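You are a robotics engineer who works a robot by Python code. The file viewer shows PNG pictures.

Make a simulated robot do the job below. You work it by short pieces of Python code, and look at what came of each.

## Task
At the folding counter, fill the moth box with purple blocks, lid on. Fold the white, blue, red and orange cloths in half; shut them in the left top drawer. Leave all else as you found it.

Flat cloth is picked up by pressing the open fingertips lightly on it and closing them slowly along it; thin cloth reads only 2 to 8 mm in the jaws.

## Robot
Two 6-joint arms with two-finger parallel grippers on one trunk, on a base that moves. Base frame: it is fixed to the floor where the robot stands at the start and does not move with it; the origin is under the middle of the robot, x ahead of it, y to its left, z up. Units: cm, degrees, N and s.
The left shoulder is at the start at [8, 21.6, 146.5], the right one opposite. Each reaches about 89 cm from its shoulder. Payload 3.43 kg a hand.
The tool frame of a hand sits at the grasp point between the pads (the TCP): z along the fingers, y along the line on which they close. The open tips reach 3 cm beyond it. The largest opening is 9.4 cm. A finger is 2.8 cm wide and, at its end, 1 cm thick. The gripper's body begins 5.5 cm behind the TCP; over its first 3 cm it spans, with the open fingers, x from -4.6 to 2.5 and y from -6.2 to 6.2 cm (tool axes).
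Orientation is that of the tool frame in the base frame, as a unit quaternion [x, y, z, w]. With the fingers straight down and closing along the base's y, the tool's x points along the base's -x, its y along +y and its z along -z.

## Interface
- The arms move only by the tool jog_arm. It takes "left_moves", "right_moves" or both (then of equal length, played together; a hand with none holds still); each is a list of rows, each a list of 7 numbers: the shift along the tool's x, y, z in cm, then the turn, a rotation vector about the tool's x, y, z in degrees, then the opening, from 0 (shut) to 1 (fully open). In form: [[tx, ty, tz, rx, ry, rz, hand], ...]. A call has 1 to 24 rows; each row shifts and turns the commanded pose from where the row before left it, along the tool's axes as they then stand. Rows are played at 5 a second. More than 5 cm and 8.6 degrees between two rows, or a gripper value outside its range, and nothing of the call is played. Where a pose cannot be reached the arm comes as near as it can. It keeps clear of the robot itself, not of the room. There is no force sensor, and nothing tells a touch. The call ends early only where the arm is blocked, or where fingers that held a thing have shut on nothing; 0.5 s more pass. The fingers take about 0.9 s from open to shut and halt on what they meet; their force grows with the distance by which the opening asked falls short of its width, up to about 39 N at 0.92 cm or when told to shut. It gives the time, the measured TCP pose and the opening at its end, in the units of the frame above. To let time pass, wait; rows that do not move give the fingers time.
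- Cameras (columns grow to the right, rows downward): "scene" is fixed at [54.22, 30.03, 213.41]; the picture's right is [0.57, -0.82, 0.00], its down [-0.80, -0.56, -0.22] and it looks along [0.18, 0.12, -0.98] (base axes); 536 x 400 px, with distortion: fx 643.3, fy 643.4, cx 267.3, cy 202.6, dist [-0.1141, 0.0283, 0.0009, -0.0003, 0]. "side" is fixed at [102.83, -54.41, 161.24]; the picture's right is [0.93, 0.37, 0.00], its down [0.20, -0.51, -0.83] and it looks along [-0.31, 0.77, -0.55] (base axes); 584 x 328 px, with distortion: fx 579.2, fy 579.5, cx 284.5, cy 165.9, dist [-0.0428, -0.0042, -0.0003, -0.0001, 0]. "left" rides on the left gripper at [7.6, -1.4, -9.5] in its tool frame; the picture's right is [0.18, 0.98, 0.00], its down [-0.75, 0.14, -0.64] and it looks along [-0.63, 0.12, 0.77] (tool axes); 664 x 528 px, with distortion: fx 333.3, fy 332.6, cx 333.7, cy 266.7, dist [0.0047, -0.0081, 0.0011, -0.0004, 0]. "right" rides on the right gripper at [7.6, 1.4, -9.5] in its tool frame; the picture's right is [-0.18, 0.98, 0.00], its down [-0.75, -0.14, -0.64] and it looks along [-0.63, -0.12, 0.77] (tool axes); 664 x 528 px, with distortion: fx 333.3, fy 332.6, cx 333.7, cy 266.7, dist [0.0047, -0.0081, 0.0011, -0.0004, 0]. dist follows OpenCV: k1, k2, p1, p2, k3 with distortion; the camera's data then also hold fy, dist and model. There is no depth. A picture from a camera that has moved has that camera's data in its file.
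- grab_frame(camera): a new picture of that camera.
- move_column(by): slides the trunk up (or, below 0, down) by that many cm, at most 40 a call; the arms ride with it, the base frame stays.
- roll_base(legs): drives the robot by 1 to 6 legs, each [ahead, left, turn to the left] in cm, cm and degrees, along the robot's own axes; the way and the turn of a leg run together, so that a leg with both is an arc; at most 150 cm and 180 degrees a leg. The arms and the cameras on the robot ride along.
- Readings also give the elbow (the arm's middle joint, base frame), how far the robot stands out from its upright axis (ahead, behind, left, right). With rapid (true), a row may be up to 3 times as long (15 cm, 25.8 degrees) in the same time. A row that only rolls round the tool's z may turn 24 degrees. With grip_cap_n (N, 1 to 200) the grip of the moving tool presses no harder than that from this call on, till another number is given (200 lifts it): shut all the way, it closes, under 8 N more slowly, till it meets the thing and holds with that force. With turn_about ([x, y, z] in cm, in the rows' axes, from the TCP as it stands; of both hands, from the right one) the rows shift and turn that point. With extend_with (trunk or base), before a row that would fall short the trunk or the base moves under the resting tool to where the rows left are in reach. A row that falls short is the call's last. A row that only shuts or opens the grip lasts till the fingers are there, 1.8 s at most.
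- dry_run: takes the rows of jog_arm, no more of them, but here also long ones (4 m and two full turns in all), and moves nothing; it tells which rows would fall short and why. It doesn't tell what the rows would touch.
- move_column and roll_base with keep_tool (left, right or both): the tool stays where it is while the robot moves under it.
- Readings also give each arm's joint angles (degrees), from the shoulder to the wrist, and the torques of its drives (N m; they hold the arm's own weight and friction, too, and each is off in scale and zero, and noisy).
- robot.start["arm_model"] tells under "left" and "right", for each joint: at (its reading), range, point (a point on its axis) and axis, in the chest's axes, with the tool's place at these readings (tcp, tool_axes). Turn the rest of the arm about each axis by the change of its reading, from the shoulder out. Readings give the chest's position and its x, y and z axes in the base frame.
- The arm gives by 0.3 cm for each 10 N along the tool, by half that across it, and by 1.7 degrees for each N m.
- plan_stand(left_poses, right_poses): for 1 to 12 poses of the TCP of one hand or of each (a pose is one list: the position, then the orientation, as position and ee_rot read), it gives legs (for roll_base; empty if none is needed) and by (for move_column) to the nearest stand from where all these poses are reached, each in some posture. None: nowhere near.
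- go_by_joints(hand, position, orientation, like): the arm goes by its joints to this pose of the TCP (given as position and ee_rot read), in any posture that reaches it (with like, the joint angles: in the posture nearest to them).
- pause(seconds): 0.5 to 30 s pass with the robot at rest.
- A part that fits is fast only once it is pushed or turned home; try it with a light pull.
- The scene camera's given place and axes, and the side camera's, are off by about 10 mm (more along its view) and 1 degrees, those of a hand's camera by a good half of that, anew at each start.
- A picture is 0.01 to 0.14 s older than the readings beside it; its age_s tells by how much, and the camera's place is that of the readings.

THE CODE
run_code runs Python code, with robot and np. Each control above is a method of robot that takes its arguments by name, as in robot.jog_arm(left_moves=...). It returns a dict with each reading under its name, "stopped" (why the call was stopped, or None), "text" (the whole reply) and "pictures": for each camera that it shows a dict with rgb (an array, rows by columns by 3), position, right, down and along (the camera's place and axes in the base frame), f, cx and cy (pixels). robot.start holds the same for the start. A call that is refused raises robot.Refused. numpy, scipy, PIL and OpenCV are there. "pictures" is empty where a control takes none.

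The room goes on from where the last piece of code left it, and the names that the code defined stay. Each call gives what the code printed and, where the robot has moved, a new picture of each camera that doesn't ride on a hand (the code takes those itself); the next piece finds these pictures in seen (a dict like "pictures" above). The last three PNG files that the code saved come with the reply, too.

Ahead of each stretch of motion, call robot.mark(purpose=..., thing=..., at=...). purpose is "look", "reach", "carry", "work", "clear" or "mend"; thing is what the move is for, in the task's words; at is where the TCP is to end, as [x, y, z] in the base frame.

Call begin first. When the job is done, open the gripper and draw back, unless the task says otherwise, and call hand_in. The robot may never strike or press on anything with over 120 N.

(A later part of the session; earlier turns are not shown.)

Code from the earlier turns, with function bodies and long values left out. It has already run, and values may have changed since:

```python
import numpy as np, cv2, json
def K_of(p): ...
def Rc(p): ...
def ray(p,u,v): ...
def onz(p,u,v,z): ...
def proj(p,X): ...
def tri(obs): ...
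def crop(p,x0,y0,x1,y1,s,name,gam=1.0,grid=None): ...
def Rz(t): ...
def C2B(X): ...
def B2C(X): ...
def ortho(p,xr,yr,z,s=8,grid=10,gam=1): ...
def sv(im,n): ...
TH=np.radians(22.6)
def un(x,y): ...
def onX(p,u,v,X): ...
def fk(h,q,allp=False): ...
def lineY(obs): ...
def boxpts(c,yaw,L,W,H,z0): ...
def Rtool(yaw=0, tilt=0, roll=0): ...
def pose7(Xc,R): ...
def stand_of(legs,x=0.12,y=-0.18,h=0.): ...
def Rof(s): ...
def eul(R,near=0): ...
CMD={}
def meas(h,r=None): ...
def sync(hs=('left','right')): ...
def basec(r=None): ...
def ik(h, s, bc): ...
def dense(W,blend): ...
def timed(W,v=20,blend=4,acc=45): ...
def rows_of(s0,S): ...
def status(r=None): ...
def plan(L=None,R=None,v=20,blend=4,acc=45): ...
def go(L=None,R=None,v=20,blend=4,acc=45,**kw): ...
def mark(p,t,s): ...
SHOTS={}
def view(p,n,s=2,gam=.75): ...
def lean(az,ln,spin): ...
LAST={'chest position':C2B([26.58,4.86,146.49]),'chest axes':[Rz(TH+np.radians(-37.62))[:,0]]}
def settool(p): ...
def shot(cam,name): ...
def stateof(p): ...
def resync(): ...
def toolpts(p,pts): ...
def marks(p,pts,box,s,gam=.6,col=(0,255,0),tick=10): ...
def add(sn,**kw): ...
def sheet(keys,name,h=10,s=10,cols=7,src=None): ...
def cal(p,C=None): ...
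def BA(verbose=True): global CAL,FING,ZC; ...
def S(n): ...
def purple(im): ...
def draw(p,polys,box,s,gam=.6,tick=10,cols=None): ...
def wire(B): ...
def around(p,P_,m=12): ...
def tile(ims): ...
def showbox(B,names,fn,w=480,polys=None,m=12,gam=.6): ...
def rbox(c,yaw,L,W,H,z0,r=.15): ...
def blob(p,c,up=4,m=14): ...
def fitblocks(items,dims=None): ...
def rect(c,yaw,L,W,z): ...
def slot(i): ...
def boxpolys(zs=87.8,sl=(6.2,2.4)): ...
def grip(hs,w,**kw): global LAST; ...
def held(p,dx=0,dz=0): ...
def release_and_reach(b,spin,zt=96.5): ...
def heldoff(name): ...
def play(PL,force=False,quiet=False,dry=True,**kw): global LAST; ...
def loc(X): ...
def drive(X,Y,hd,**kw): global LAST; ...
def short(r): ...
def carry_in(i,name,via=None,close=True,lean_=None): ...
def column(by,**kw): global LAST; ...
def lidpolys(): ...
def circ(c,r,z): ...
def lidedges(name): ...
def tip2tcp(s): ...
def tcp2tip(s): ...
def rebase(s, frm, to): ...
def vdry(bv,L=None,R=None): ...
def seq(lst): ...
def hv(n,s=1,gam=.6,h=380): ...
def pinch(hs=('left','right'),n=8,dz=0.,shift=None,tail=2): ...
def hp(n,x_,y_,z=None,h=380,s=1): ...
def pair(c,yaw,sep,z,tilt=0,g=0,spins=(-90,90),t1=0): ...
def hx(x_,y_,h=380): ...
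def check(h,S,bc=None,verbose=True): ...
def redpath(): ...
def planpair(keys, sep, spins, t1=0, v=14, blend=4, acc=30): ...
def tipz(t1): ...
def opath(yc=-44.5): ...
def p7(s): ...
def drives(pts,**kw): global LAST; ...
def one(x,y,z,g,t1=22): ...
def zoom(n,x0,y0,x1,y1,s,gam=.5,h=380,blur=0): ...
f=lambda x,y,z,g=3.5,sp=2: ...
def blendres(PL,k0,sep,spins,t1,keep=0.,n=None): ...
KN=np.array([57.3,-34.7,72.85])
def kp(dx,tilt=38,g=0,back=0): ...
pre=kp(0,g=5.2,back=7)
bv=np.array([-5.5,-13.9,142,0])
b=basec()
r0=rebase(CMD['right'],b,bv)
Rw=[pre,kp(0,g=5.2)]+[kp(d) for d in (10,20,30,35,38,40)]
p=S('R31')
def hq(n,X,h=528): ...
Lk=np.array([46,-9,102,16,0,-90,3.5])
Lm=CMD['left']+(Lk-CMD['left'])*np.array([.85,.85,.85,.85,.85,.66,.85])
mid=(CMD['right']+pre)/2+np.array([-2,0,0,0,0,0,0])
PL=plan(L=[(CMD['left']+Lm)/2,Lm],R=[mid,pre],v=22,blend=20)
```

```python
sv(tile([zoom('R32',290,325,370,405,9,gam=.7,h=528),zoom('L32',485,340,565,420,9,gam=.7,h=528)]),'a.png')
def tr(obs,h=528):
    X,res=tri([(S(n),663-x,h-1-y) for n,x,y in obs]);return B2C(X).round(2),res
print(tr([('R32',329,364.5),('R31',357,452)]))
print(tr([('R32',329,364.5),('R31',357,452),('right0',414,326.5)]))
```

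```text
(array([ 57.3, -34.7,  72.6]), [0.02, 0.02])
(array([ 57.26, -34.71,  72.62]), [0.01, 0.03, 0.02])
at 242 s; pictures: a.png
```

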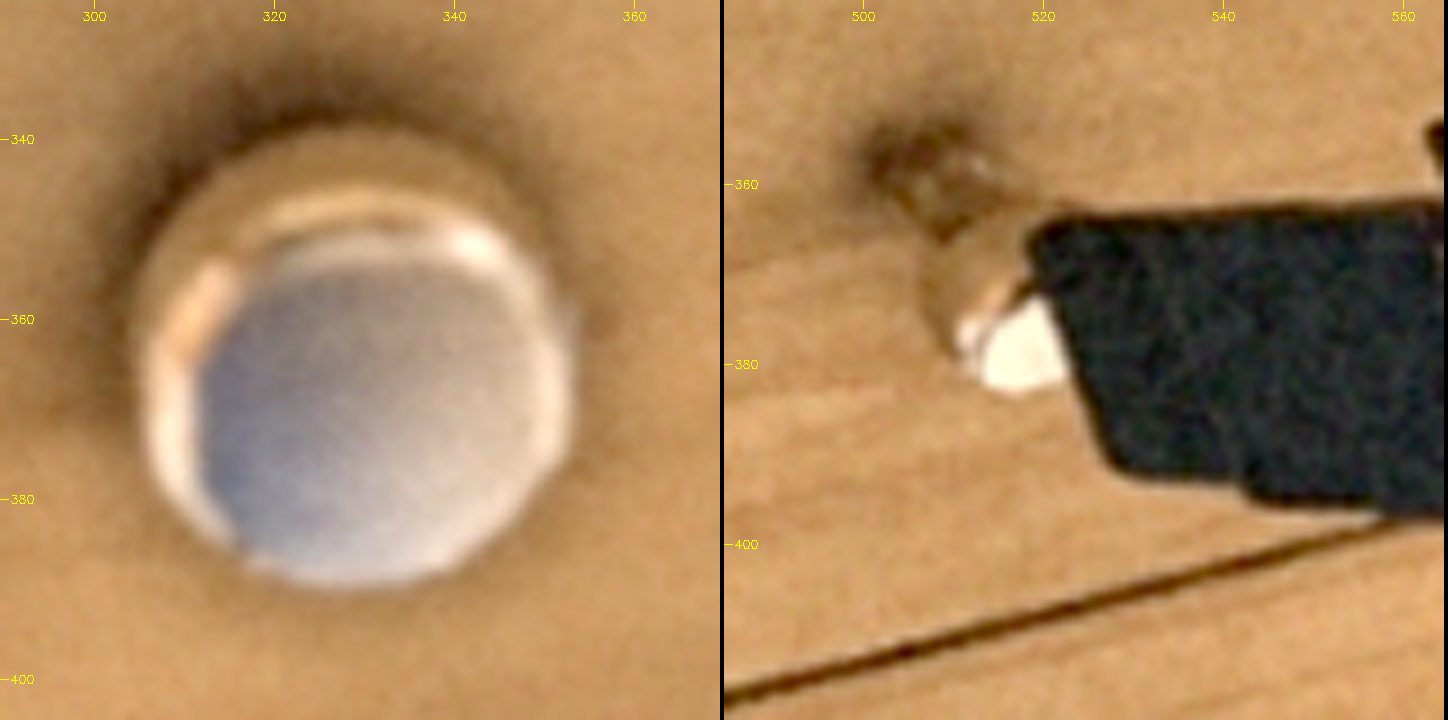

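```python
KN=np.array([57.5,-34.68,72.6])
Lm2=CMD['left']+(Lk-CMD['left'])*.42
mark('reach','left top drawer knob',kp(0))
go(L=[Lm2],R=[kp(0,g=4.4)],v=20,acc=40)
grip('right',0,grip_cap_n=200);status()
shot('right','R33');shot('left','L33')
sv(tile([hv('L33',h=528),hv('R33',h=528)]),'a.png')
```

```text
t 244.4 stopped None base [ -5.69 -13.76 141.98  -0.17]
  left meas [ 45.22  -9.92 101.78  16.34   0.62 -50.51   3.6 ] d [-0.07  0.08  0.12 -0.07 -0.02  0.21] q [-25.6, 14.0, 0.0, 108.1, -8.0, -107.5, -28.0] tq [0.59, 17.39, -0.27, 8.51, -0.28, 0.46, 0.14]
  right meas [ 56.37 -34.77  74.    38.26   0.46   0.69   4.43] d [-0.15 -0.07  0.14  0.26  0.09  0.22] q [-0.8, 19.8, 0.0, 40.4, 0.2, -22.0, -0.4] tq [0.28, 18.78, 0.37, 8.67, 0.04, 0.53, -0.05]
grip [2.74] t 245.8 None
t 245.8 stopped None base [ -5.66 -13.77 141.98  -0.17]
  left meas [ 45.24  -9.93 101.77  16.26   0.71 -50.41   3.6 ] d [-0.05  0.07  0.11 -0.15  0.07  0.31] q [-25.6, 14.0, 0.0, 108.1, -8.0, -107.5, -27.9] tq [0.67, 17.04, 0.04, 8.57, -0.23, 0.47, 0.08]
  right meas [ 56.36 -34.79  73.91  37.99   0.39   0.69   2.74] d [-0.16 -0.09  0.05 -0.01  0.02  0.22] q [-0.7, 19.9, 0.0, 40.0, 0.3, -22.0, -0.5] tq [-0.05, 22.4, 0.57, 8.63, -0.1, 0.86, 0.2]
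at 246 s; pictures: scene, side, a.png
```

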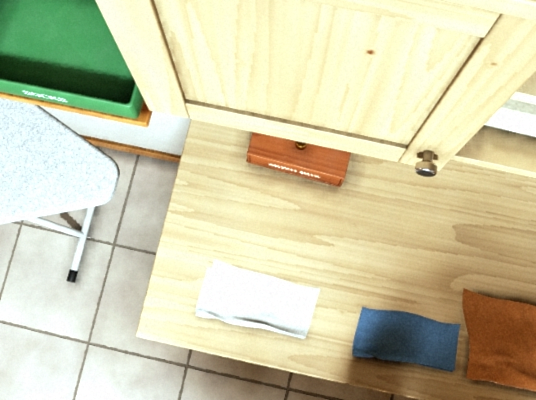

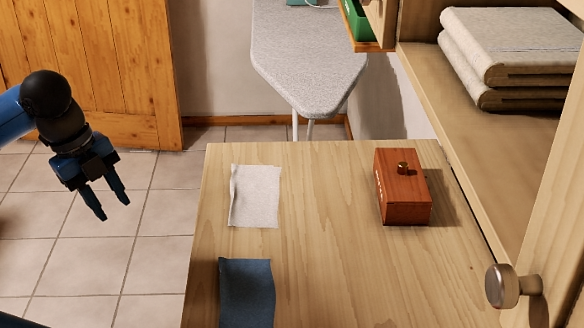

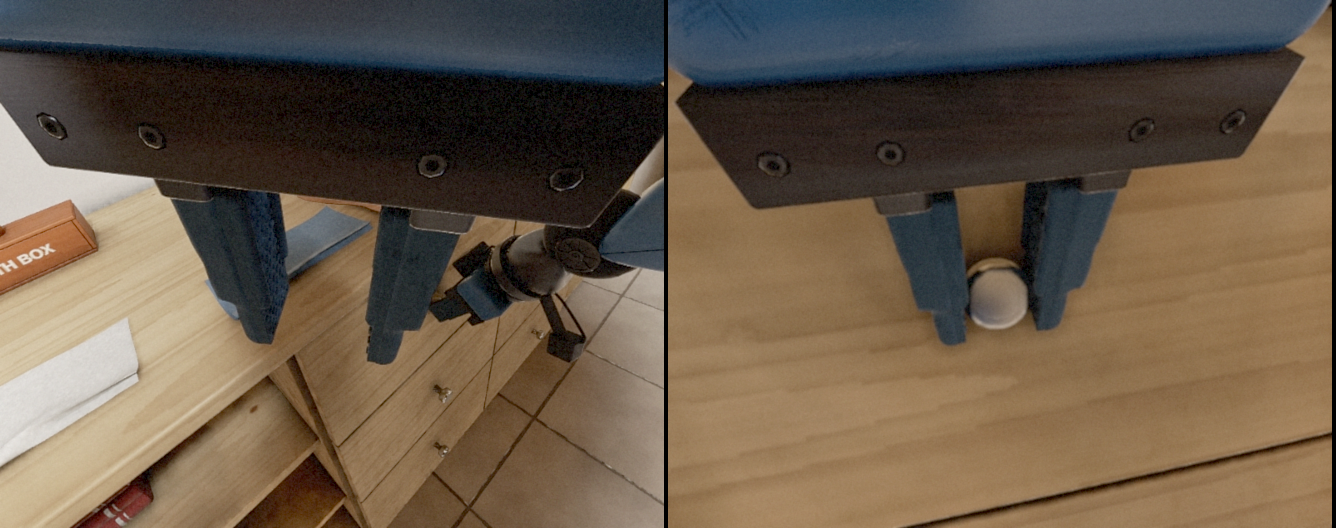

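```python
l0=CMD['left'].copy()
mark('work','left top drawer',kp(36))
go(L=[l0+(Lk-l0)*.1,Lk],R=[kp(2),kp(22)],v=[4,12],blend=1,acc=25)
shot('right','R34');shot('left','L34')
sv(tile([hv('L34',h=528),hv('R34',h=528)]),'a.png')
```

```text
t 249.7 stopped None base [ -5.61 -13.81 141.98  -0.17]
  left meas [ 45.95  -8.99 102.16  15.98  -0.08 -89.68   3.6 ] d [-0.05  0.01  0.16 -0.02 -0.08  0.32] q [-23.6, 14.5, 0.0, 108.3, -6.5, -107.8, -68.8] tq [0.34, 17.19, -0.16, 8.99, -0.33, 0.32, 0.11]
  right meas [ 34.55 -35.09  73.94  38.27   0.42   0.59   2.74] d [ 0.03 -0.16  0.08  0.27  0.06  0.11] q [-0.6, -18.3, 0.0, 84.3, 0.3, -27.7, -0.6] tq [-0.59, 2.3, 0.46, 9.73, 0.34, 0.55, -0.13]
at 250 s; pictures: scene, side, a.png
```

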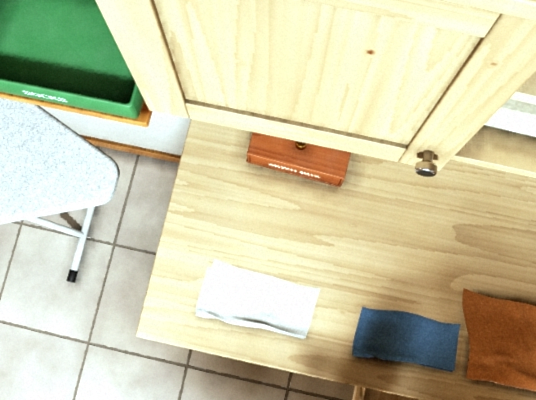

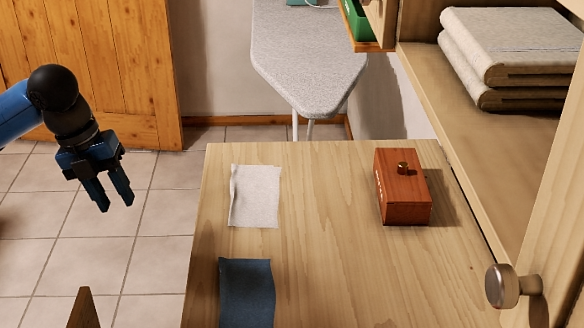

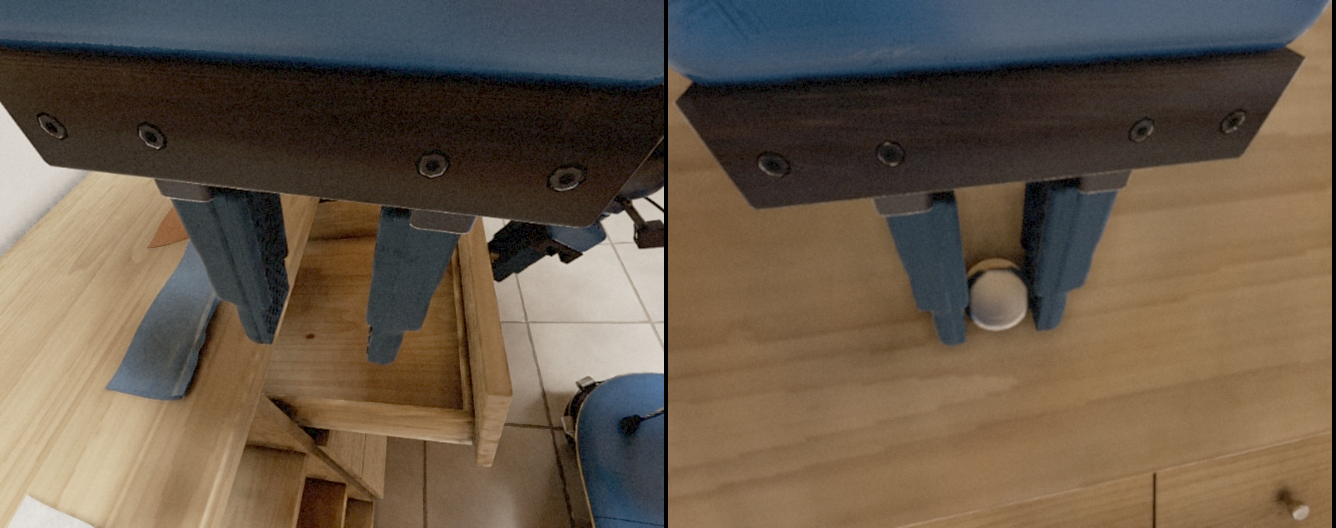

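```python
sv(zoom('L34',240,180,540,480,4.5,gam=.6,h=528),'a.png')
sv(marks(SHOTS['sd30'] if 0 else shot('side','sd34'),[],(40,270,140,328),10,1,tick=10),'b.png')
sv(marks(shot('scene','sc34'),[],(320,360,420,400),12,1,tick=10),'c.png')
print(B2C(S('L34')['position']))
```

```text
[ 42.04  -2.42 110.58]
at 250 s; pictures: a.png, b.png, c.png
```

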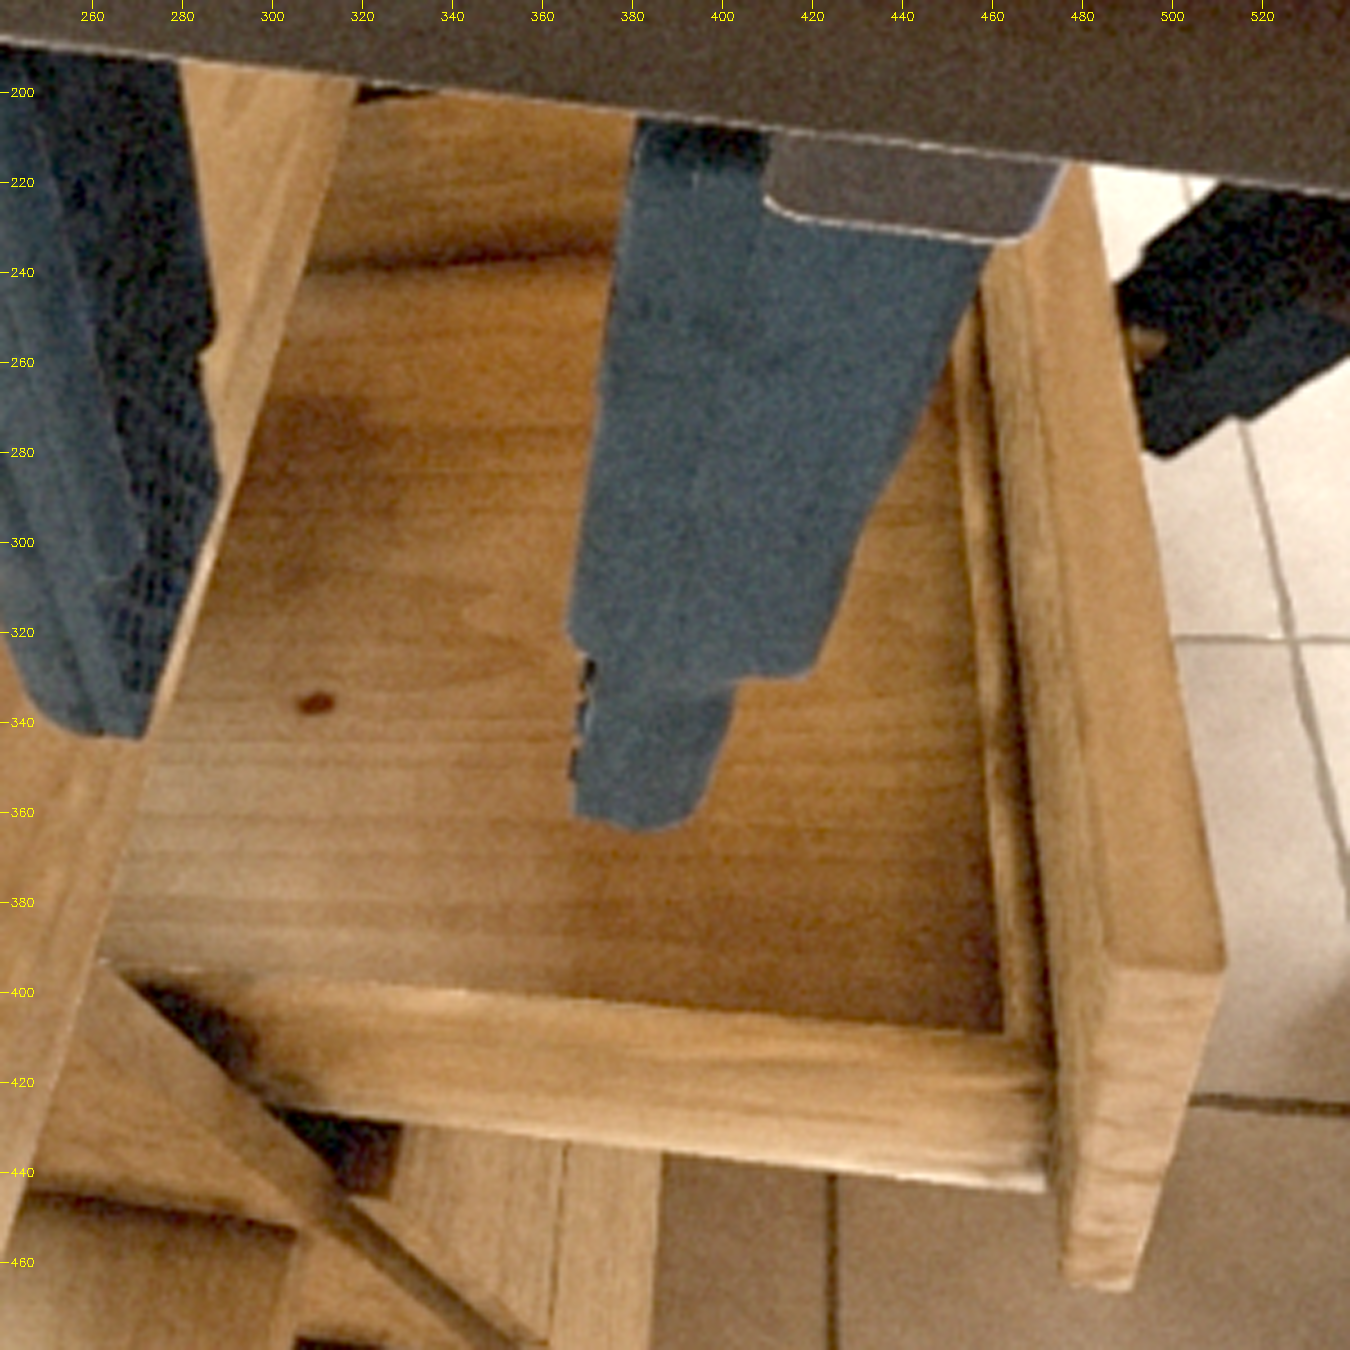

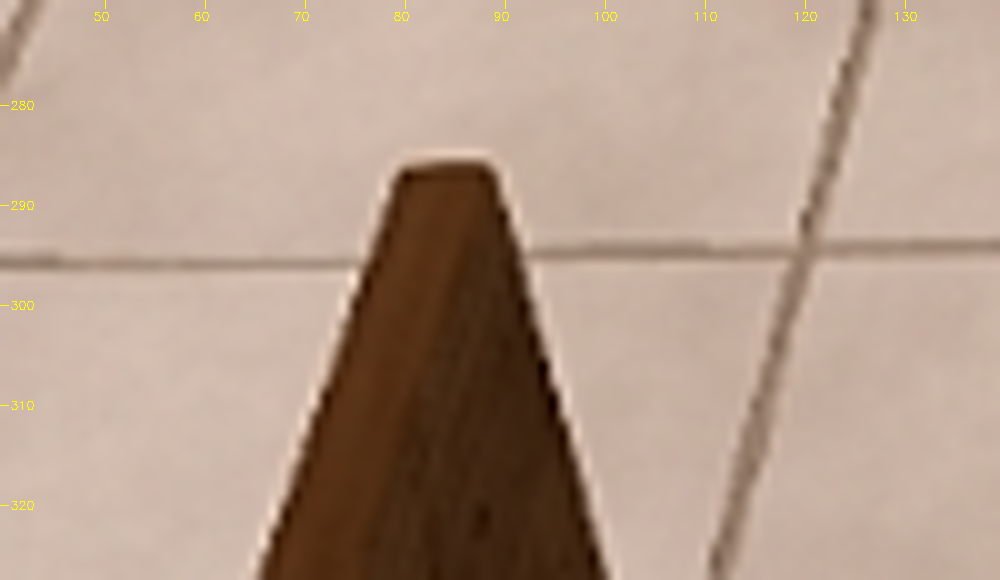

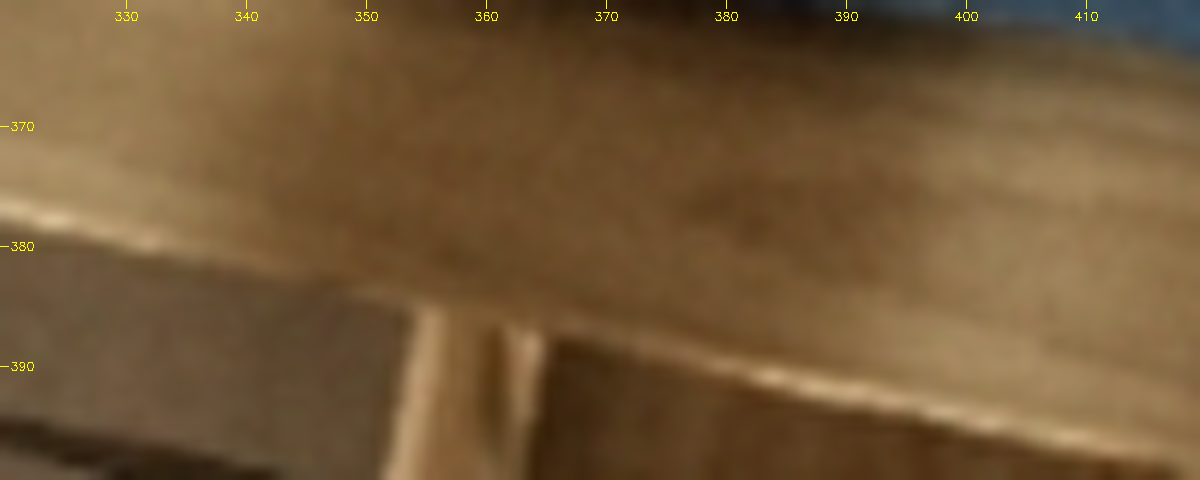

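```python
def rayC(n,x,y,h=528):
    p=S(n)
    o,d=ray(p,663-x,h-1-y) if p['cam'] in CMD else ray(p,x,y)
    return B2C(o),B2C(d)
def onp(n,x,y,ax,val):
    o,d=rayC(n,x,y);return (o+d*(val-o[ax])/d[ax]).round(2)
def tr2(obs):
    X,res=tri([((S(n),663-x,527-y) if SHOTS[n]['cam'] in CMD else (S(n),x,y)) for n,x,y in obs]);return B2C(X).round(2),res
print('panel top outer',tr2([('L34',511.5,395),('sd34',79.5,286)]),'inner',tr2([('L34',486.5,394.5),('sd34',88.5,285.5)]))
for Y in (-12.3,-12.7): print('panel bottom',onp('L34',491,466,1,Y),onp('L34',475,465,1,Y))
# left wall: inner top edge in L34 (340,399),(462,409); scene inner top edge (364.5,388),(363,400)
for z in (66,68,70,72,74): print(z,onp('L34',340,399.5,2,z),onp('L34',462,409,2,z),'| scene',onp('sc34',364.6,388,2,z),onp('sc34',361.7,388,2,z))
for z in (59,60,61,62,63,64): print(z,'far floor edge',onp('L34',310,239,2,z),onp('L34',372,235,2,z),'near bottom',onp('L34',470,444,2,z),onp('sc34',355,388,2,z))
for Y in (-52,-53,-54,-55): print(Y,'far top',onp('L34',320,202.5,1,Y),onp('L34',310,239,1,Y))
```

```text
panel top outer (array([ 37.69, -12.85,  82.97]), [0.1, 0.1]) inner (array([ 39.36, -12.74,  82.98]), [0.12, 0.12])
panel bottom [ 37.81 -12.3   61.18] [ 39.55 -12.3   60.48]
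panel bottom [ 37.64 -12.7   59.18] [ 39.45 -12.7   58.45]
66 [ 56.18 -16.71  66.  ] [ 40.8  -17.03  66.  ] | scene [ 57.18 -16.08  66.  ] [ 57.04 -15.45  66.  ]
68 [ 55.54 -16.07  68.  ] [ 40.85 -16.38  68.  ] | scene [ 57.24 -15.76  68.  ] [ 57.1  -15.14  68.  ]
70 [ 54.91 -15.43  70.  ] [ 40.91 -15.72  70.  ] | scene [ 57.3  -15.44  70.  ] [ 57.16 -14.82  70.  ]
72 [ 54.28 -14.79  72.  ] [ 40.97 -15.07  72.  ] | scene [ 57.36 -15.12  72.  ] [ 57.22 -14.51  72.  ]
74 [ 53.64 -14.15  74.  ] [ 41.02 -14.41  74.  ] | scene [ 57.41 -14.8   74.  ] [ 57.28 -14.2   74.  ]
59 far floor edge [ 72.17 -55.33  59.  ] [ 57.17 -55.29  59.  ] near bottom [ 39.89 -14.96  59.  ] [ 56.48 -15.01  59.  ]
60 far floor edge [ 71.58 -54.3   60.  ] [ 56.87 -54.26  60.  ] near bottom [ 39.93 -14.71  60.  ] [ 56.52 -14.87  60.  ]
61 far floor edge [ 71.   -53.27  61.  ] [ 56.58 -53.24  61.  ] near bottom [ 39.97 -14.47  61.  ] [ 56.55 -14.72  61.  ]
62 far floor edge [ 70.41 -52.25  62.  ] [ 56.29 -52.21  62.  ] near bottom [ 40.01 -14.23  62.  ] [ 56.58 -14.57  62.  ]
63 far floor edge [ 69.83 -51.22  63.  ] [ 55.99 -51.19  63.  ] near bottom [ 40.05 -13.99  63.  ] [ 56.61 -14.43  63.  ]
64 far floor edge [ 69.25 -50.2   64.  ] [ 55.7  -50.16  64.  ] near bottom [ 40.1  -13.74  64.  ] [ 56.65 -14.28  64.  ]
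-52 far top [ 64.8  -52.    72.09] [ 70.27 -52.    62.24]
-53 far top [ 65.26 -53.    71.31] [ 70.84 -53.    61.27]
-54 far top [ 65.72 -54.    70.53] [ 71.41 -54.    60.29]
-55 far top [ 66.18 -55.    69.76] [ 71.98 -55.    59.32]
at 250 s; pictures: none, as the robot has not moved
```

```python
mark('work','left top drawer',kp(38))
for d in (29,32,35,38):
    go(R=[kp(d)],v=10,acc=40,grip_cap_n=20,quiet=True)
    m=meas('right');lag=m[0]-CMD['right'][0]
    p=shot('right','R35');g=p['rgb'][::-1,::-1].astype(float).mean(2)
    ref=SHOTS['R34']['rgb'][::-1,::-1].astype(float).mean(2)[262:330,305:355].astype('f4')
    res=cv2.matchTemplate(g[230:380,290:370].astype('f4'),ref,cv2.TM_CCOEFF_NORMED);_,mx,_,loc=cv2.minMaxLoc(res)
    dy=loc[1]+230-262
    print(d,'lag',round(lag,2),'knob shift px',dy,round(mx,2),'w',m[6],LAST['clock'],LAST.get('right_torques',None))
    if lag>.4 or abs(dy)>3 or mx<.7: break
status();shot('left','L35')
sv(tile([hv('L35',h=528),hv('R35',h=528)]),'a.png')
```

```text
29 lag -0.0 knob shift px 0 0.98 w 2.77 251.1 None
32 lag 0.0 knob shift px 0 0.98 w 2.77 252.0 None
35 lag 0.01 knob shift px 1 0.96 w 2.77 253.0 None
38 lag 0.02 knob shift px 1 0.95 w 2.77 254.0 None
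t 254.0 stopped None base [ -5.62 -13.93 141.99  -0.18]
  left meas [ 45.92  -9.06 102.19  15.98  -0.08 -89.68   3.6 ] d [-0.08 -0.06  0.19 -0.02 -0.08  0.32] q [-23.6, 14.5, 0.0, 108.3, -6.5, -107.9, -68.8] tq [0.5, 17.1, -0.03, 8.51, -0.22, 0.49, 0.07]
  right meas [ 18.54 -35.3   73.95  38.25   0.32   0.62   2.77] d [ 0.02 -0.2   0.09  0.25 -0.05  0.15] q [-0.8, -39.3, 0.0, 93.7, -0.5, -16.1, 0.3] tq [-0.7, -8.43, 0.46, 7.96, 0.46, 0.6, -0.06]
at 254 s; pictures: scene, side, a.png
```

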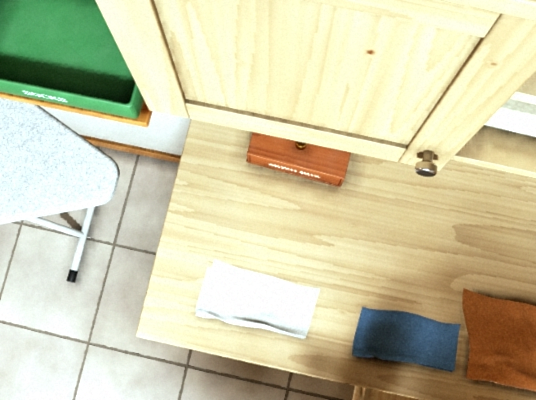

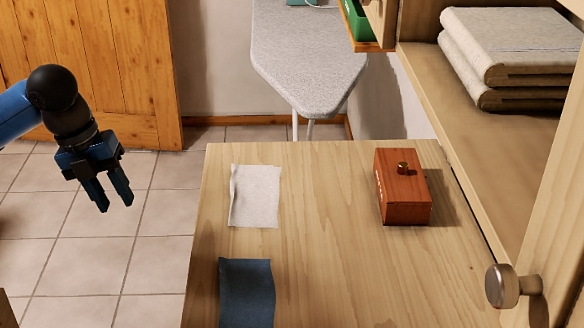

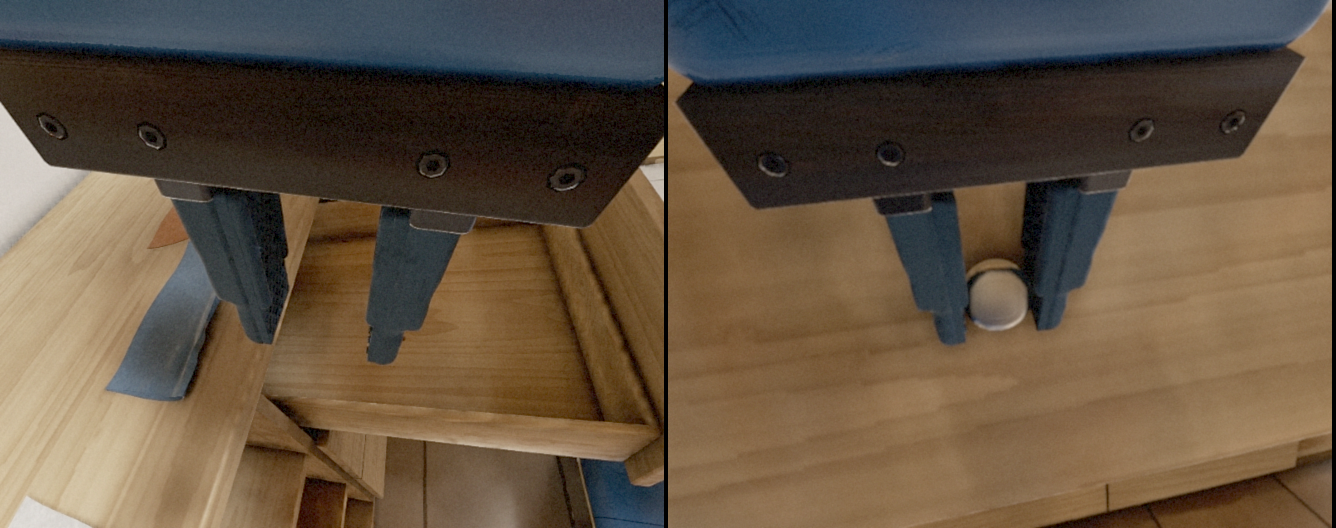

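```python
sv(zoom('L35',480,180,664,500,4,gam=.55,h=528),'a.png')
sv(tile([ortho(S('L34'),(-60,70),(-170,10),0,s=4,grid=20,gam=.6),ortho(S('L35'),(-60,70),(-170,10),0,s=4,grid=20,gam=.6)]),'b.png')
for n in ['L21','L22','L23','L24','L25','L20','L19','R21','R22','R23','R24','R25']: print(n,stateof(SHOTS[n]).round(0))
```

```text
L21 [  65.  -66.   97.   22.   -0. -270.]
L22 [82. -1. 97. 14. -0. -2.]
L23 [82. -1. 97. 14. -0. -2.]
L24 [ 97. -21.  96.  -0.   0.  -2.]
L25 [ 96. -13.  93.  -0.   0.  -0.]
L20 [  63.  -66.   89.   40.    0. -270.]
L19 [ 83. -66. 108.  27.  -1.  88.]
R21 [ 65. -88.  97.  22.  -0.  90.]
R22 [ 90. -20.  93.  22.  -1.  -2.]
R23 [ 91. -20.  89.  22.  -1.  -2.]
R24 [ 77. -20.  90.  22.  -1.  -2.]
R25 [ 77. -20.  90.  22.  -1.  -2.]
at 254 s; pictures: a.png, b.png
```

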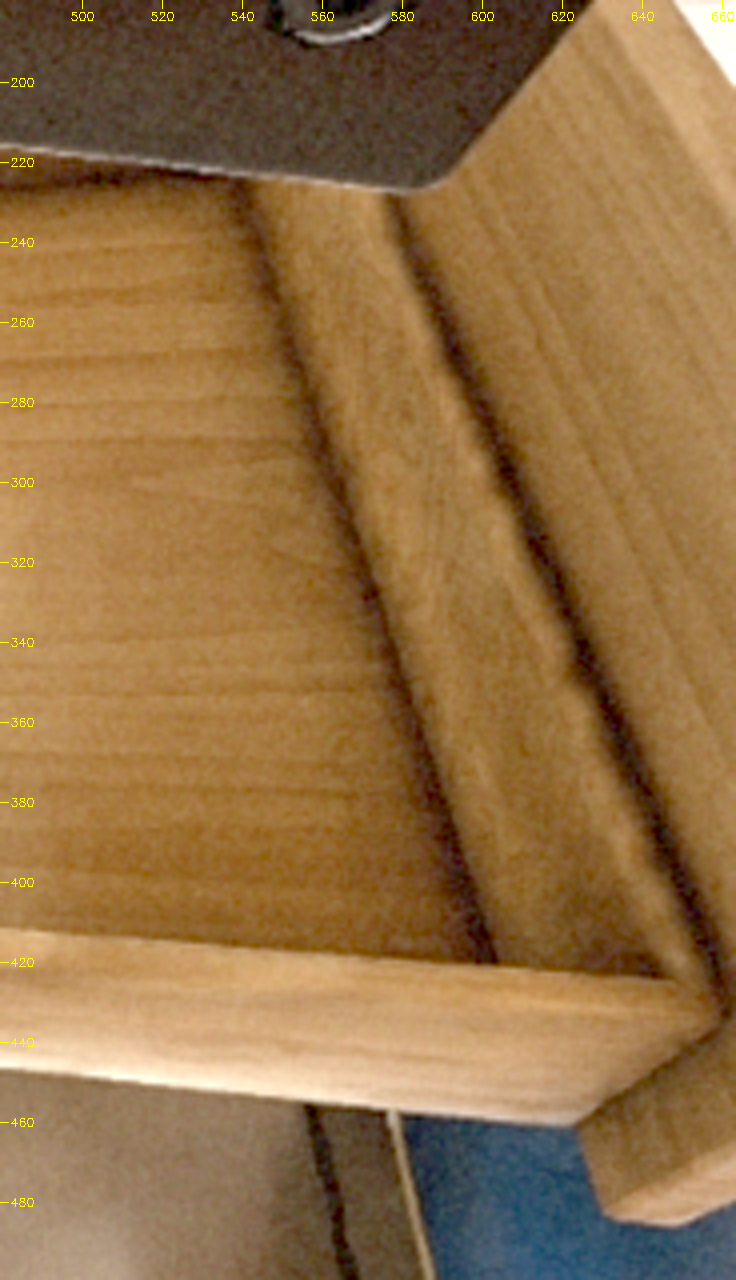

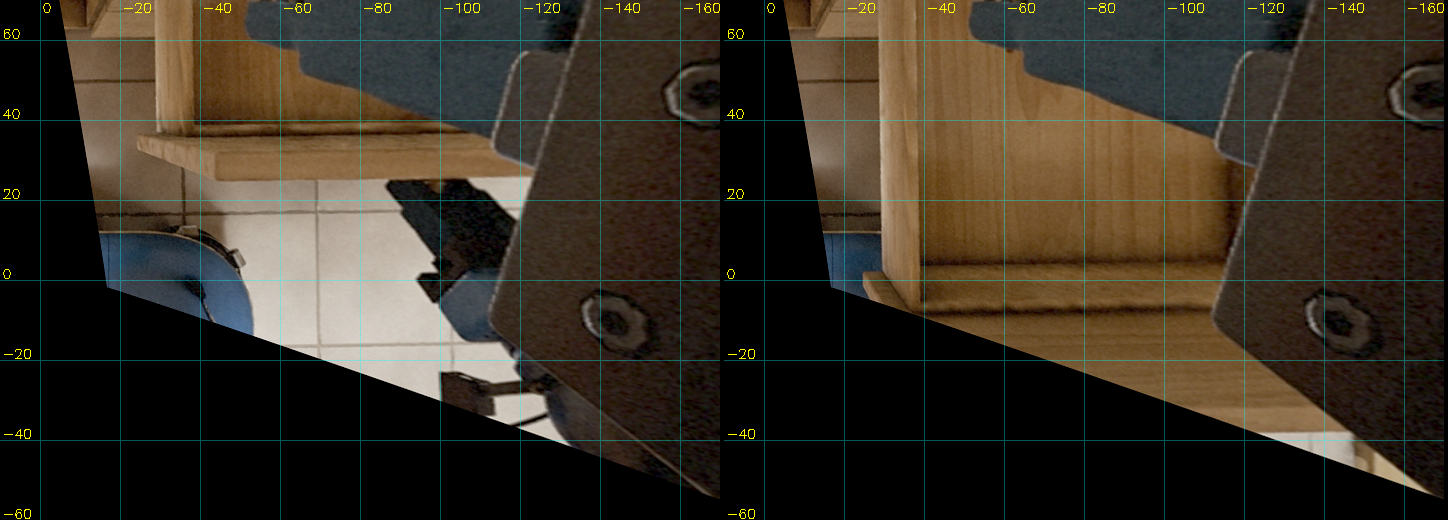

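```python
def trs(obs):
    A=np.zeros((3,3));b=np.zeros(3);rs=[]
    for n,x,y,sh in obs:
        o,d=rayC(n,x,y);d=d/np.linalg.norm(d);o=o+np.array(sh);M=np.eye(3)-np.outer(d,d);A+=M;b+=M@o;rs.append((o,M))
    X=np.linalg.solve(A,b);return X.round(2),[round(float(np.linalg.norm(M@(X-o))),2) for o,M in rs]
sh=[-16,-.2,0]
print('inner top corner',trs([('L34',462.5,409,sh),('L35',647,424,[0,0,0])]))
print('outer bottom corner',trs([('L34',471.5,444,sh),('L35',623,461,[0,0,0])]))
print('panel bottom inner',trs([('L34',475,465,sh),('L35',631,483,[0,0,0])]))
for z in (59.5,60,60.5,61,61.5,62): print(z,onp('L35',603,419,2,z),onp('L35',577,340,2,z),onp('L35',540,226,2,z),'far',onp('L35',500,226,2,z))
```

```text
inner top corner (array([ 24.89, -15.64,  70.92]), [0.02, 0.02])
outer bottom corner (array([ 23.75, -14.96,  59.92]), [0.0, 0.0])
panel bottom inner (array([ 23.5 , -12.78,  59.55]), [0.09, 0.09])
59.5 [ 24.32 -19.61  59.5 ] [ 24.53 -30.42  59.5 ] [ 24.82 -54.2   59.5 ] far [ 31.51 -54.93  59.5 ]
60 [ 24.5  -19.44  60.  ] [ 24.7  -30.15  60.  ] [ 24.98 -53.69  60.  ] far [ 31.61 -54.42  60.  ]
60.5 [ 24.67 -19.27  60.5 ] [ 24.87 -29.88  60.5 ] [ 25.15 -53.19  60.5 ] far [ 31.72 -53.91  60.5 ]
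61 [ 24.84 -19.1   61.  ] [ 25.04 -29.61  61.  ] [ 25.32 -52.68  61.  ] far [ 31.82 -53.39  61.  ]
61.5 [ 25.01 -18.94  61.5 ] [ 25.21 -29.33  61.5 ] [ 25.49 -52.17  61.5 ] far [ 31.92 -52.88  61.5 ]
62 [ 25.19 -18.77  62.  ] [ 25.38 -29.06  62.  ] [ 25.66 -51.67  62.  ] far [ 32.02 -52.37  62.  ]
at 254 s; pictures: none, as the robot has not moved
```

```python
def toolpts(s,P): return np.array(s[:3])+np.atleast_2d(P)@(Rz(TH).T@Rof(s)).T
s33=stateof(SHOTS['R33']);s34=stateof(SHOTS['R34'])
def overlay(n,s,box,sc,P):
    im=zoom(n,*box,sc,gam=.5,h=528).copy()
    for q,uv in zip(P,hq(n,toolpts(s,P))):
        c=(int((uv[0]-box[0]+.5)*sc),int((uv[1]-box[1]+.5)*sc));cv2.circle(im,c,3,(255,0,0),-1);cv2.putText(im,'%g,%g,%g'%tuple(q),(c[0]+4,c[1]),0,.4,(0,255,0),1)
    return im
P=[[0,0,3],[7.6,1.4,-9.5],[0,0,-20.5],[10,1.4,-9.5],[7.6,1.4,-7.5],[0,0,-10],[0,0,-15]]
sv(overlay('L33',s33,(420,190,664,380),6,P),'a.png')
s0=stateof(SHOTS['L34'])
p=S('sd34');im=marks(p,[],(0,50,160,230),6,.6,tick=20).copy()
P=[[0,0,3],[7.6,-1.4,-9.5],[0,0,-20.5],[0,-6.2,-5.5],[0,6.2,-5.5],[0,-6.2,-8.5],[0,6.2,-8.5],[0,-4,-20.5],[0,4,-20.5],[0,-4,-15],[0,4,-15]]
for q,uv in zip(P,proj(p,C2B(toolpts(s0,P)))):
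    c=(int((uv[0]+.5)*6),int((uv[1]-50+.5)*6));cv2.circle(im,c,3,(255,0,0),-1);cv2.putText(im,'%g,%g,%g'%tuple(q),(c[0]+4,c[1]),0,.4,(0,255,0),1)
sv(im,'b.png')
```

```text
at 254 s; pictures: a.png, b.png
```

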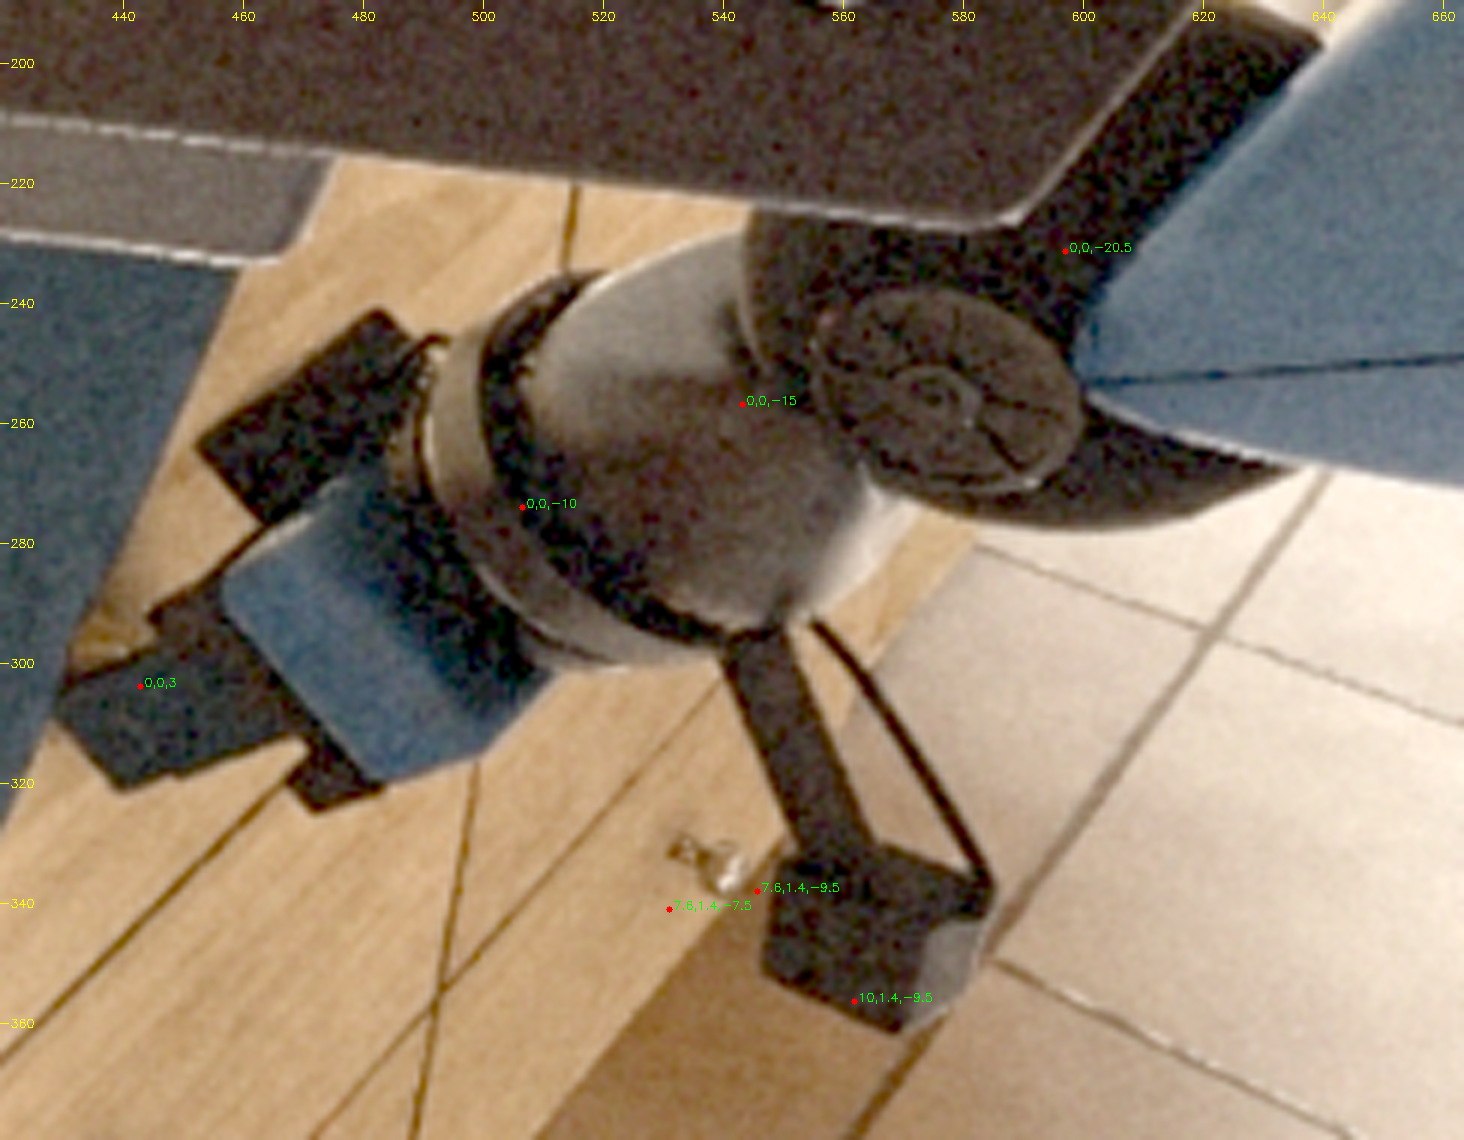

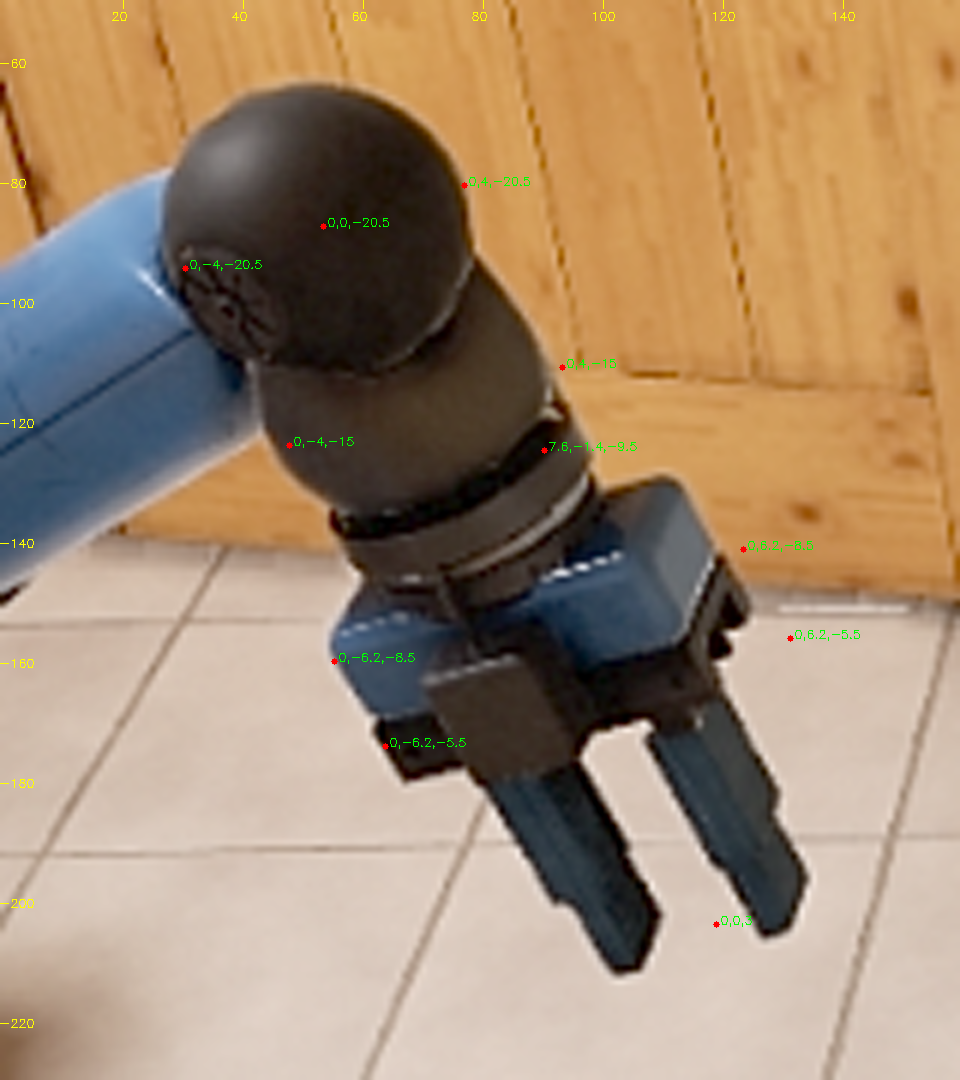

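```python
DT=38.
def obst(T=None):
    T=DT if T is None else T;f=59.75-T   # in axes turned by 0.6 deg about (58.3,-34.7)
    return {'counter':([58.3,-200,82.5],[120,35,85.8]),'panel':([f,-56.8,59.5],[f+2.05,-12.6,83.0]),'subfront':([f+2,-54.5,59.9],[f+3.4,-14.9,70.9]),
     'wallL':([f+2,-15.9,59.9],[70,-14.9,70.9]),'wallR':([f+2,-54.5,59.9],[70,-53.5,70.9]),'floor':([f+2,-54.5,59.9],[70,-14.9,61.05]),
     'carcL':([59.7,-13.8,0],[120,-10,82.5]),'carcR':([59.7,-200,0],[120,-55.6,82.5]),'knobR':([56.6,-81,71],[60,-77,74.2])}
def bodypts(h,s,bc):
    g=s[6]/2;P=[];r=[]
    for z,t,w in ((3,1,1.1),(1.2,1.6,1.4),(-2,1.9,1.4),(-5.5,2.2,1.4)):
        for x in (-w,w):
            for y in (g,g+t,-g,-g-t): P.append([x,y,z]);r.append(0)
    for z in (-5.5,-7,-8.5,-10):
        for x in (-4.6,-1,2.5):
            for y in (-6.2,-3,0,3,6.2): P.append([x,y,z]);r.append(0)
    yc=-1.4 if h=='left' else 1.4
    for x in (6.8,9,11.2):
        for y in (yc-2,yc+2):
            for z in (-8.9,-12.5): P.append([x,y,z]);r.append(0)
    for z in np.arange(-13,-20.6,-1.5): P.append([0,0,z]);r.append(4.4)
    W=toolpts(s,P);k=ik(h,s,bc)
    if k is not None:
        fs=np.linspace(0,1,14)[:,None];W=np.vstack([W,k[2]+(k[1]-k[2])*fs]);r+=list(4.5+1.*fs[:,0])
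    return W,np.array(r)
def clear(PL,bc=None,T=None,lim=3):
    bc=basec() if bc is None else np.array(bc,float);o=np.array([58.3,-34.7,0]);Ry=Rz(np.radians(.6))
    for h,S_ in PL.items():
        best={}
        for i,s in enumerate(S_):
            W,r=bodypts(h,s,bc);W=(W-o)@Ry+o
            for n,(lo,hi) in obst(T).items():
                q=np.maximum(np.array(lo)-W,W-np.array(hi));d=np.linalg.norm(np.maximum(q,0),axis=1)+np.minimum(q.max(1),0)-r
                if n not in best or d.min()<best[n][0]: best[n]=(round(float(d.min()),1),i)
        print(' ',h,{n:v for n,v in best.items() if v[0]<lim})
def virt(bv,PL,step=3,T=None):
    for h,S_ in PL.items(): check(h,S_,bv)
    clear(PL,bv,T)
    bv=np.array(bv,float);b=basec();n=len(next(iter(PL.values())));idx=sorted(set(list(range(0,n,step))+[n-1]))
    print('   ',robot.dry_run(**{h+'_moves':rows_of(CMD[h],[rebase(S_[i],bv,b) for i in idx]) for h,S_ in PL.items()})['text'][:500])
OUT=(-90,90)
# red: lift, lay
PLa=planpair([[64.8,-76.3,86.1,0,7,0],[63,-75,95,0,20,0],[57,-72,102,.3,27,0],[54,-70,100,.6,27,0]],23.2,OUT,v=14)
virt([-1,-69,142,0],PLa)
PLb=planpair([[54,-34.7,100,.6,27,0],[55.5,-34.7,82,.6,27,0],[38.5,-34.8,63.5,.6,20,0],[36.5,-34.8,62.5,.6,17,0]],23.2,OUT,v=14,blend=2)
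for Yb in (-34,-38,-42): print(Yb);virt([-1,Yb,142,0],PLb)
```

```text
left n 11 min [-18.   9.   0.  46.  -8. -98. -75.  43. 107.] max [-17.  39.   0. 114.  -2. -78. -72.  66. 116.] ok []
right n 11 min [-14.   8.   0.  57.  -6. -98. -87.  43. 107.] max [ -3.  33.   0. 115.  -0. -82. -79.  63. 114.] ok []
  left {'counter': (0.7, 0)}
  right {'counter': (0.7, 0)}
    every row is in reach
-34
left n 19 min [-26.  -5.   0.  61. -13. -96. -75.  44. 106.] max [-16.   8.   0. 113.  -8. -41. -56.  62. 107.] ok []
right n 19 min [-22.  -6.   0.  62. -10. -95. -79.  44. 106.] max [-14.   8.   0. 114.  -6. -40. -63.  62. 107.] ok []
  left {'counter': (2.1, 6), 'panel': (0.9, 18), 'subfront': (2.2, 18), 'wallL': (2.0, 18), 'floor': (1.2, 18)}
  right {'counter': (2.1, 6), 'panel': (0.8, 18), 'subfront': (2.2, 18), 'wallR': (2.1, 18), 'floor': (1.2, 18)}
    every row is in reach
-38
left n 19 min [-17.  -7.   0.  64.  -9. -95. -81.  43. 106.] max [-10.   7.   0. 115.  -5. -40. -67.  62. 106.] ok []
right n 19 min [-30.  -3.   0.  59. -14. -95. -74.  45. 106.] max [-19.  10.   0. 111.  -9. -42. -52.  63. 107.] ok []
  left {'counter': (2.1, 6), 'panel': (0.8, 18), 'subfront': (2.2, 18), 'wallL': (2.0, 18), 'floor': (1.2, 18)}
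  right {'counter': (2.1, 6), 'panel': (0.9, 18), 'subfront': (2.2, 18), 'wallR': (2.1, 18), 'floor': (1.2, 18)}
    every row is in reach
-42
left n 19 min [ -7.  -9.   0.  65.  -4. -95. -86.  42. 106.] max [ -4.   6.   0. 116.  -2. -39. -80.  61. 106.] ok []
right n 19 min [-37.   1.   0.  55. -17. -95. -69.  46. 106.] max [-24.  12.   0. 108. -11. -43. -44.  64. 107.] ok []
  left {'counter': (2.1, 6), 'panel': (0.8, 18), 'subfront': (2.2, 18), 'wallL': (2.0, 18), 'floor': (1.2, 18)}
  right {'counter': (2.1, 6), 'panel': (1.0, 18), 'subfront': (2.2, 18), 'wallR': (2.1, 18), 'floor': (1.2, 18)}
    every row is in reach
at 254 s; pictures: scene, side
```

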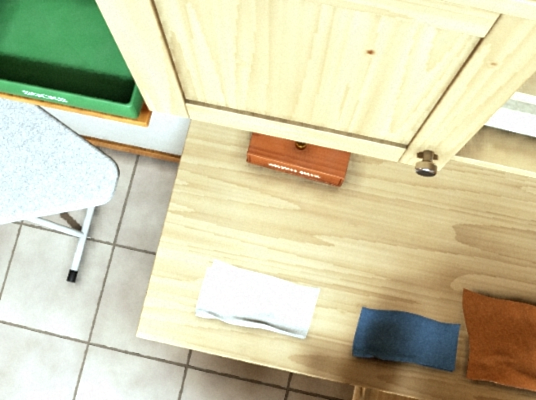

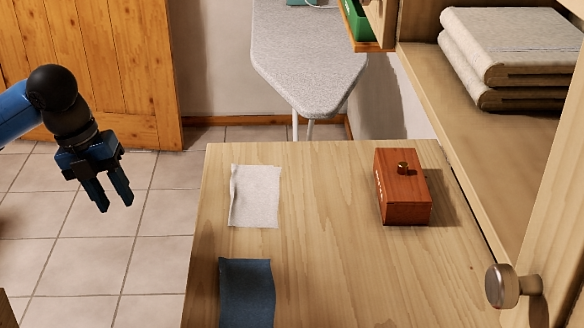

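```python
bv=np.array([-1,-69,142,0.]);b=basec()
rdy=[rebase(s,bv,b) for s in pair([62,-76.3],0,23.2,95.5,7,3.5,OUT)]
g0=CMD['right'].copy();CMD['right'][6]=4.2
w1=kp(38,tilt=35,g=4.2,back=3.2);w2=tip2tcp([18.3,-35.2,87,20,0,15,4.0])
l0=CMD['left'].copy()
PL=plan(L=[l0,l0,rdy[0]],R=[w1,w2,rdy[1]],v=[14,20,22],blend=[0,2,6]);CMD['right']=g0
print(len(PL['right']));check('right',PL['right']);check('left',PL['left']);clear(PL)
print(np.array([tcp2tip(s) for s in PL['right']]).round(1))
print(robot.dry_run(**{h+'_moves':rows_of(CMD[h],S_[:24]) for h,S_ in PL.items()})['text'][:400])
```

```text
16
right n 16 min [  -6.  -47.    0.   79.   -8. -104.  -87.   34.  106.] max [ -3.  29.   0. 133.  -0. -19.  12.  57. 115.] ok []
left n 16 min [ -23.   14.    0.   71.   -7. -108.  -72.   46.  108.] max [-18.  34.   0. 108.  -2. -99. -69.  60. 114.] ok []
  left {}
  right {'panel': (1.0, 0)}
[[ 19.8 -35.1  72.2  37.2   0.4   0.5   4.2]
 [ 18.7 -35.1  74.3  34.7   0.3   1.1   4.2]
 [ 18.4 -35.1  77.8  30.6   0.2   4.7   4.1]
 [ 18.4 -35.1  81.7  26.2   0.1   9.1   4.1]
 [ 19.3 -35.1  85.2  22.    0.1  14.6   4. ]
 [ 21.9 -35.   87.6  19.    0.   21.7   4. ]
 [ 25.8 -34.8  88.6  17.5  -0.   29.5   3.9]
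 [ 29.9 -34.6  89.5  16.1  -0.   37.2   3.9]
 [ 34.  -34.3  90.4  14.8  -0.   45.    3.8]
 [ 38.  -34.1  91.3  13.4  -0.   52.8   3.7]
 [ 42.1 -33.9  92.2  12.1  -0.   60.6   3.7]
 [ 46.1 -33.7  93.   10.7  -0.   68.3   3.6]
 [ 50.2 -33.4  93.9   9.4  -0.   76.1   3.6]
 [ 54.  -33.2  94.8   8.1  -0.   83.5   3.5]
 [ 56.5 -33.1  95.3   7.3  -0.   88.2   3.5]
 [ 57.3 -33.   95.5   7.   -0.   89.8   3.5]]
every row is in reach
at 254 s; pictures: scene, side
```

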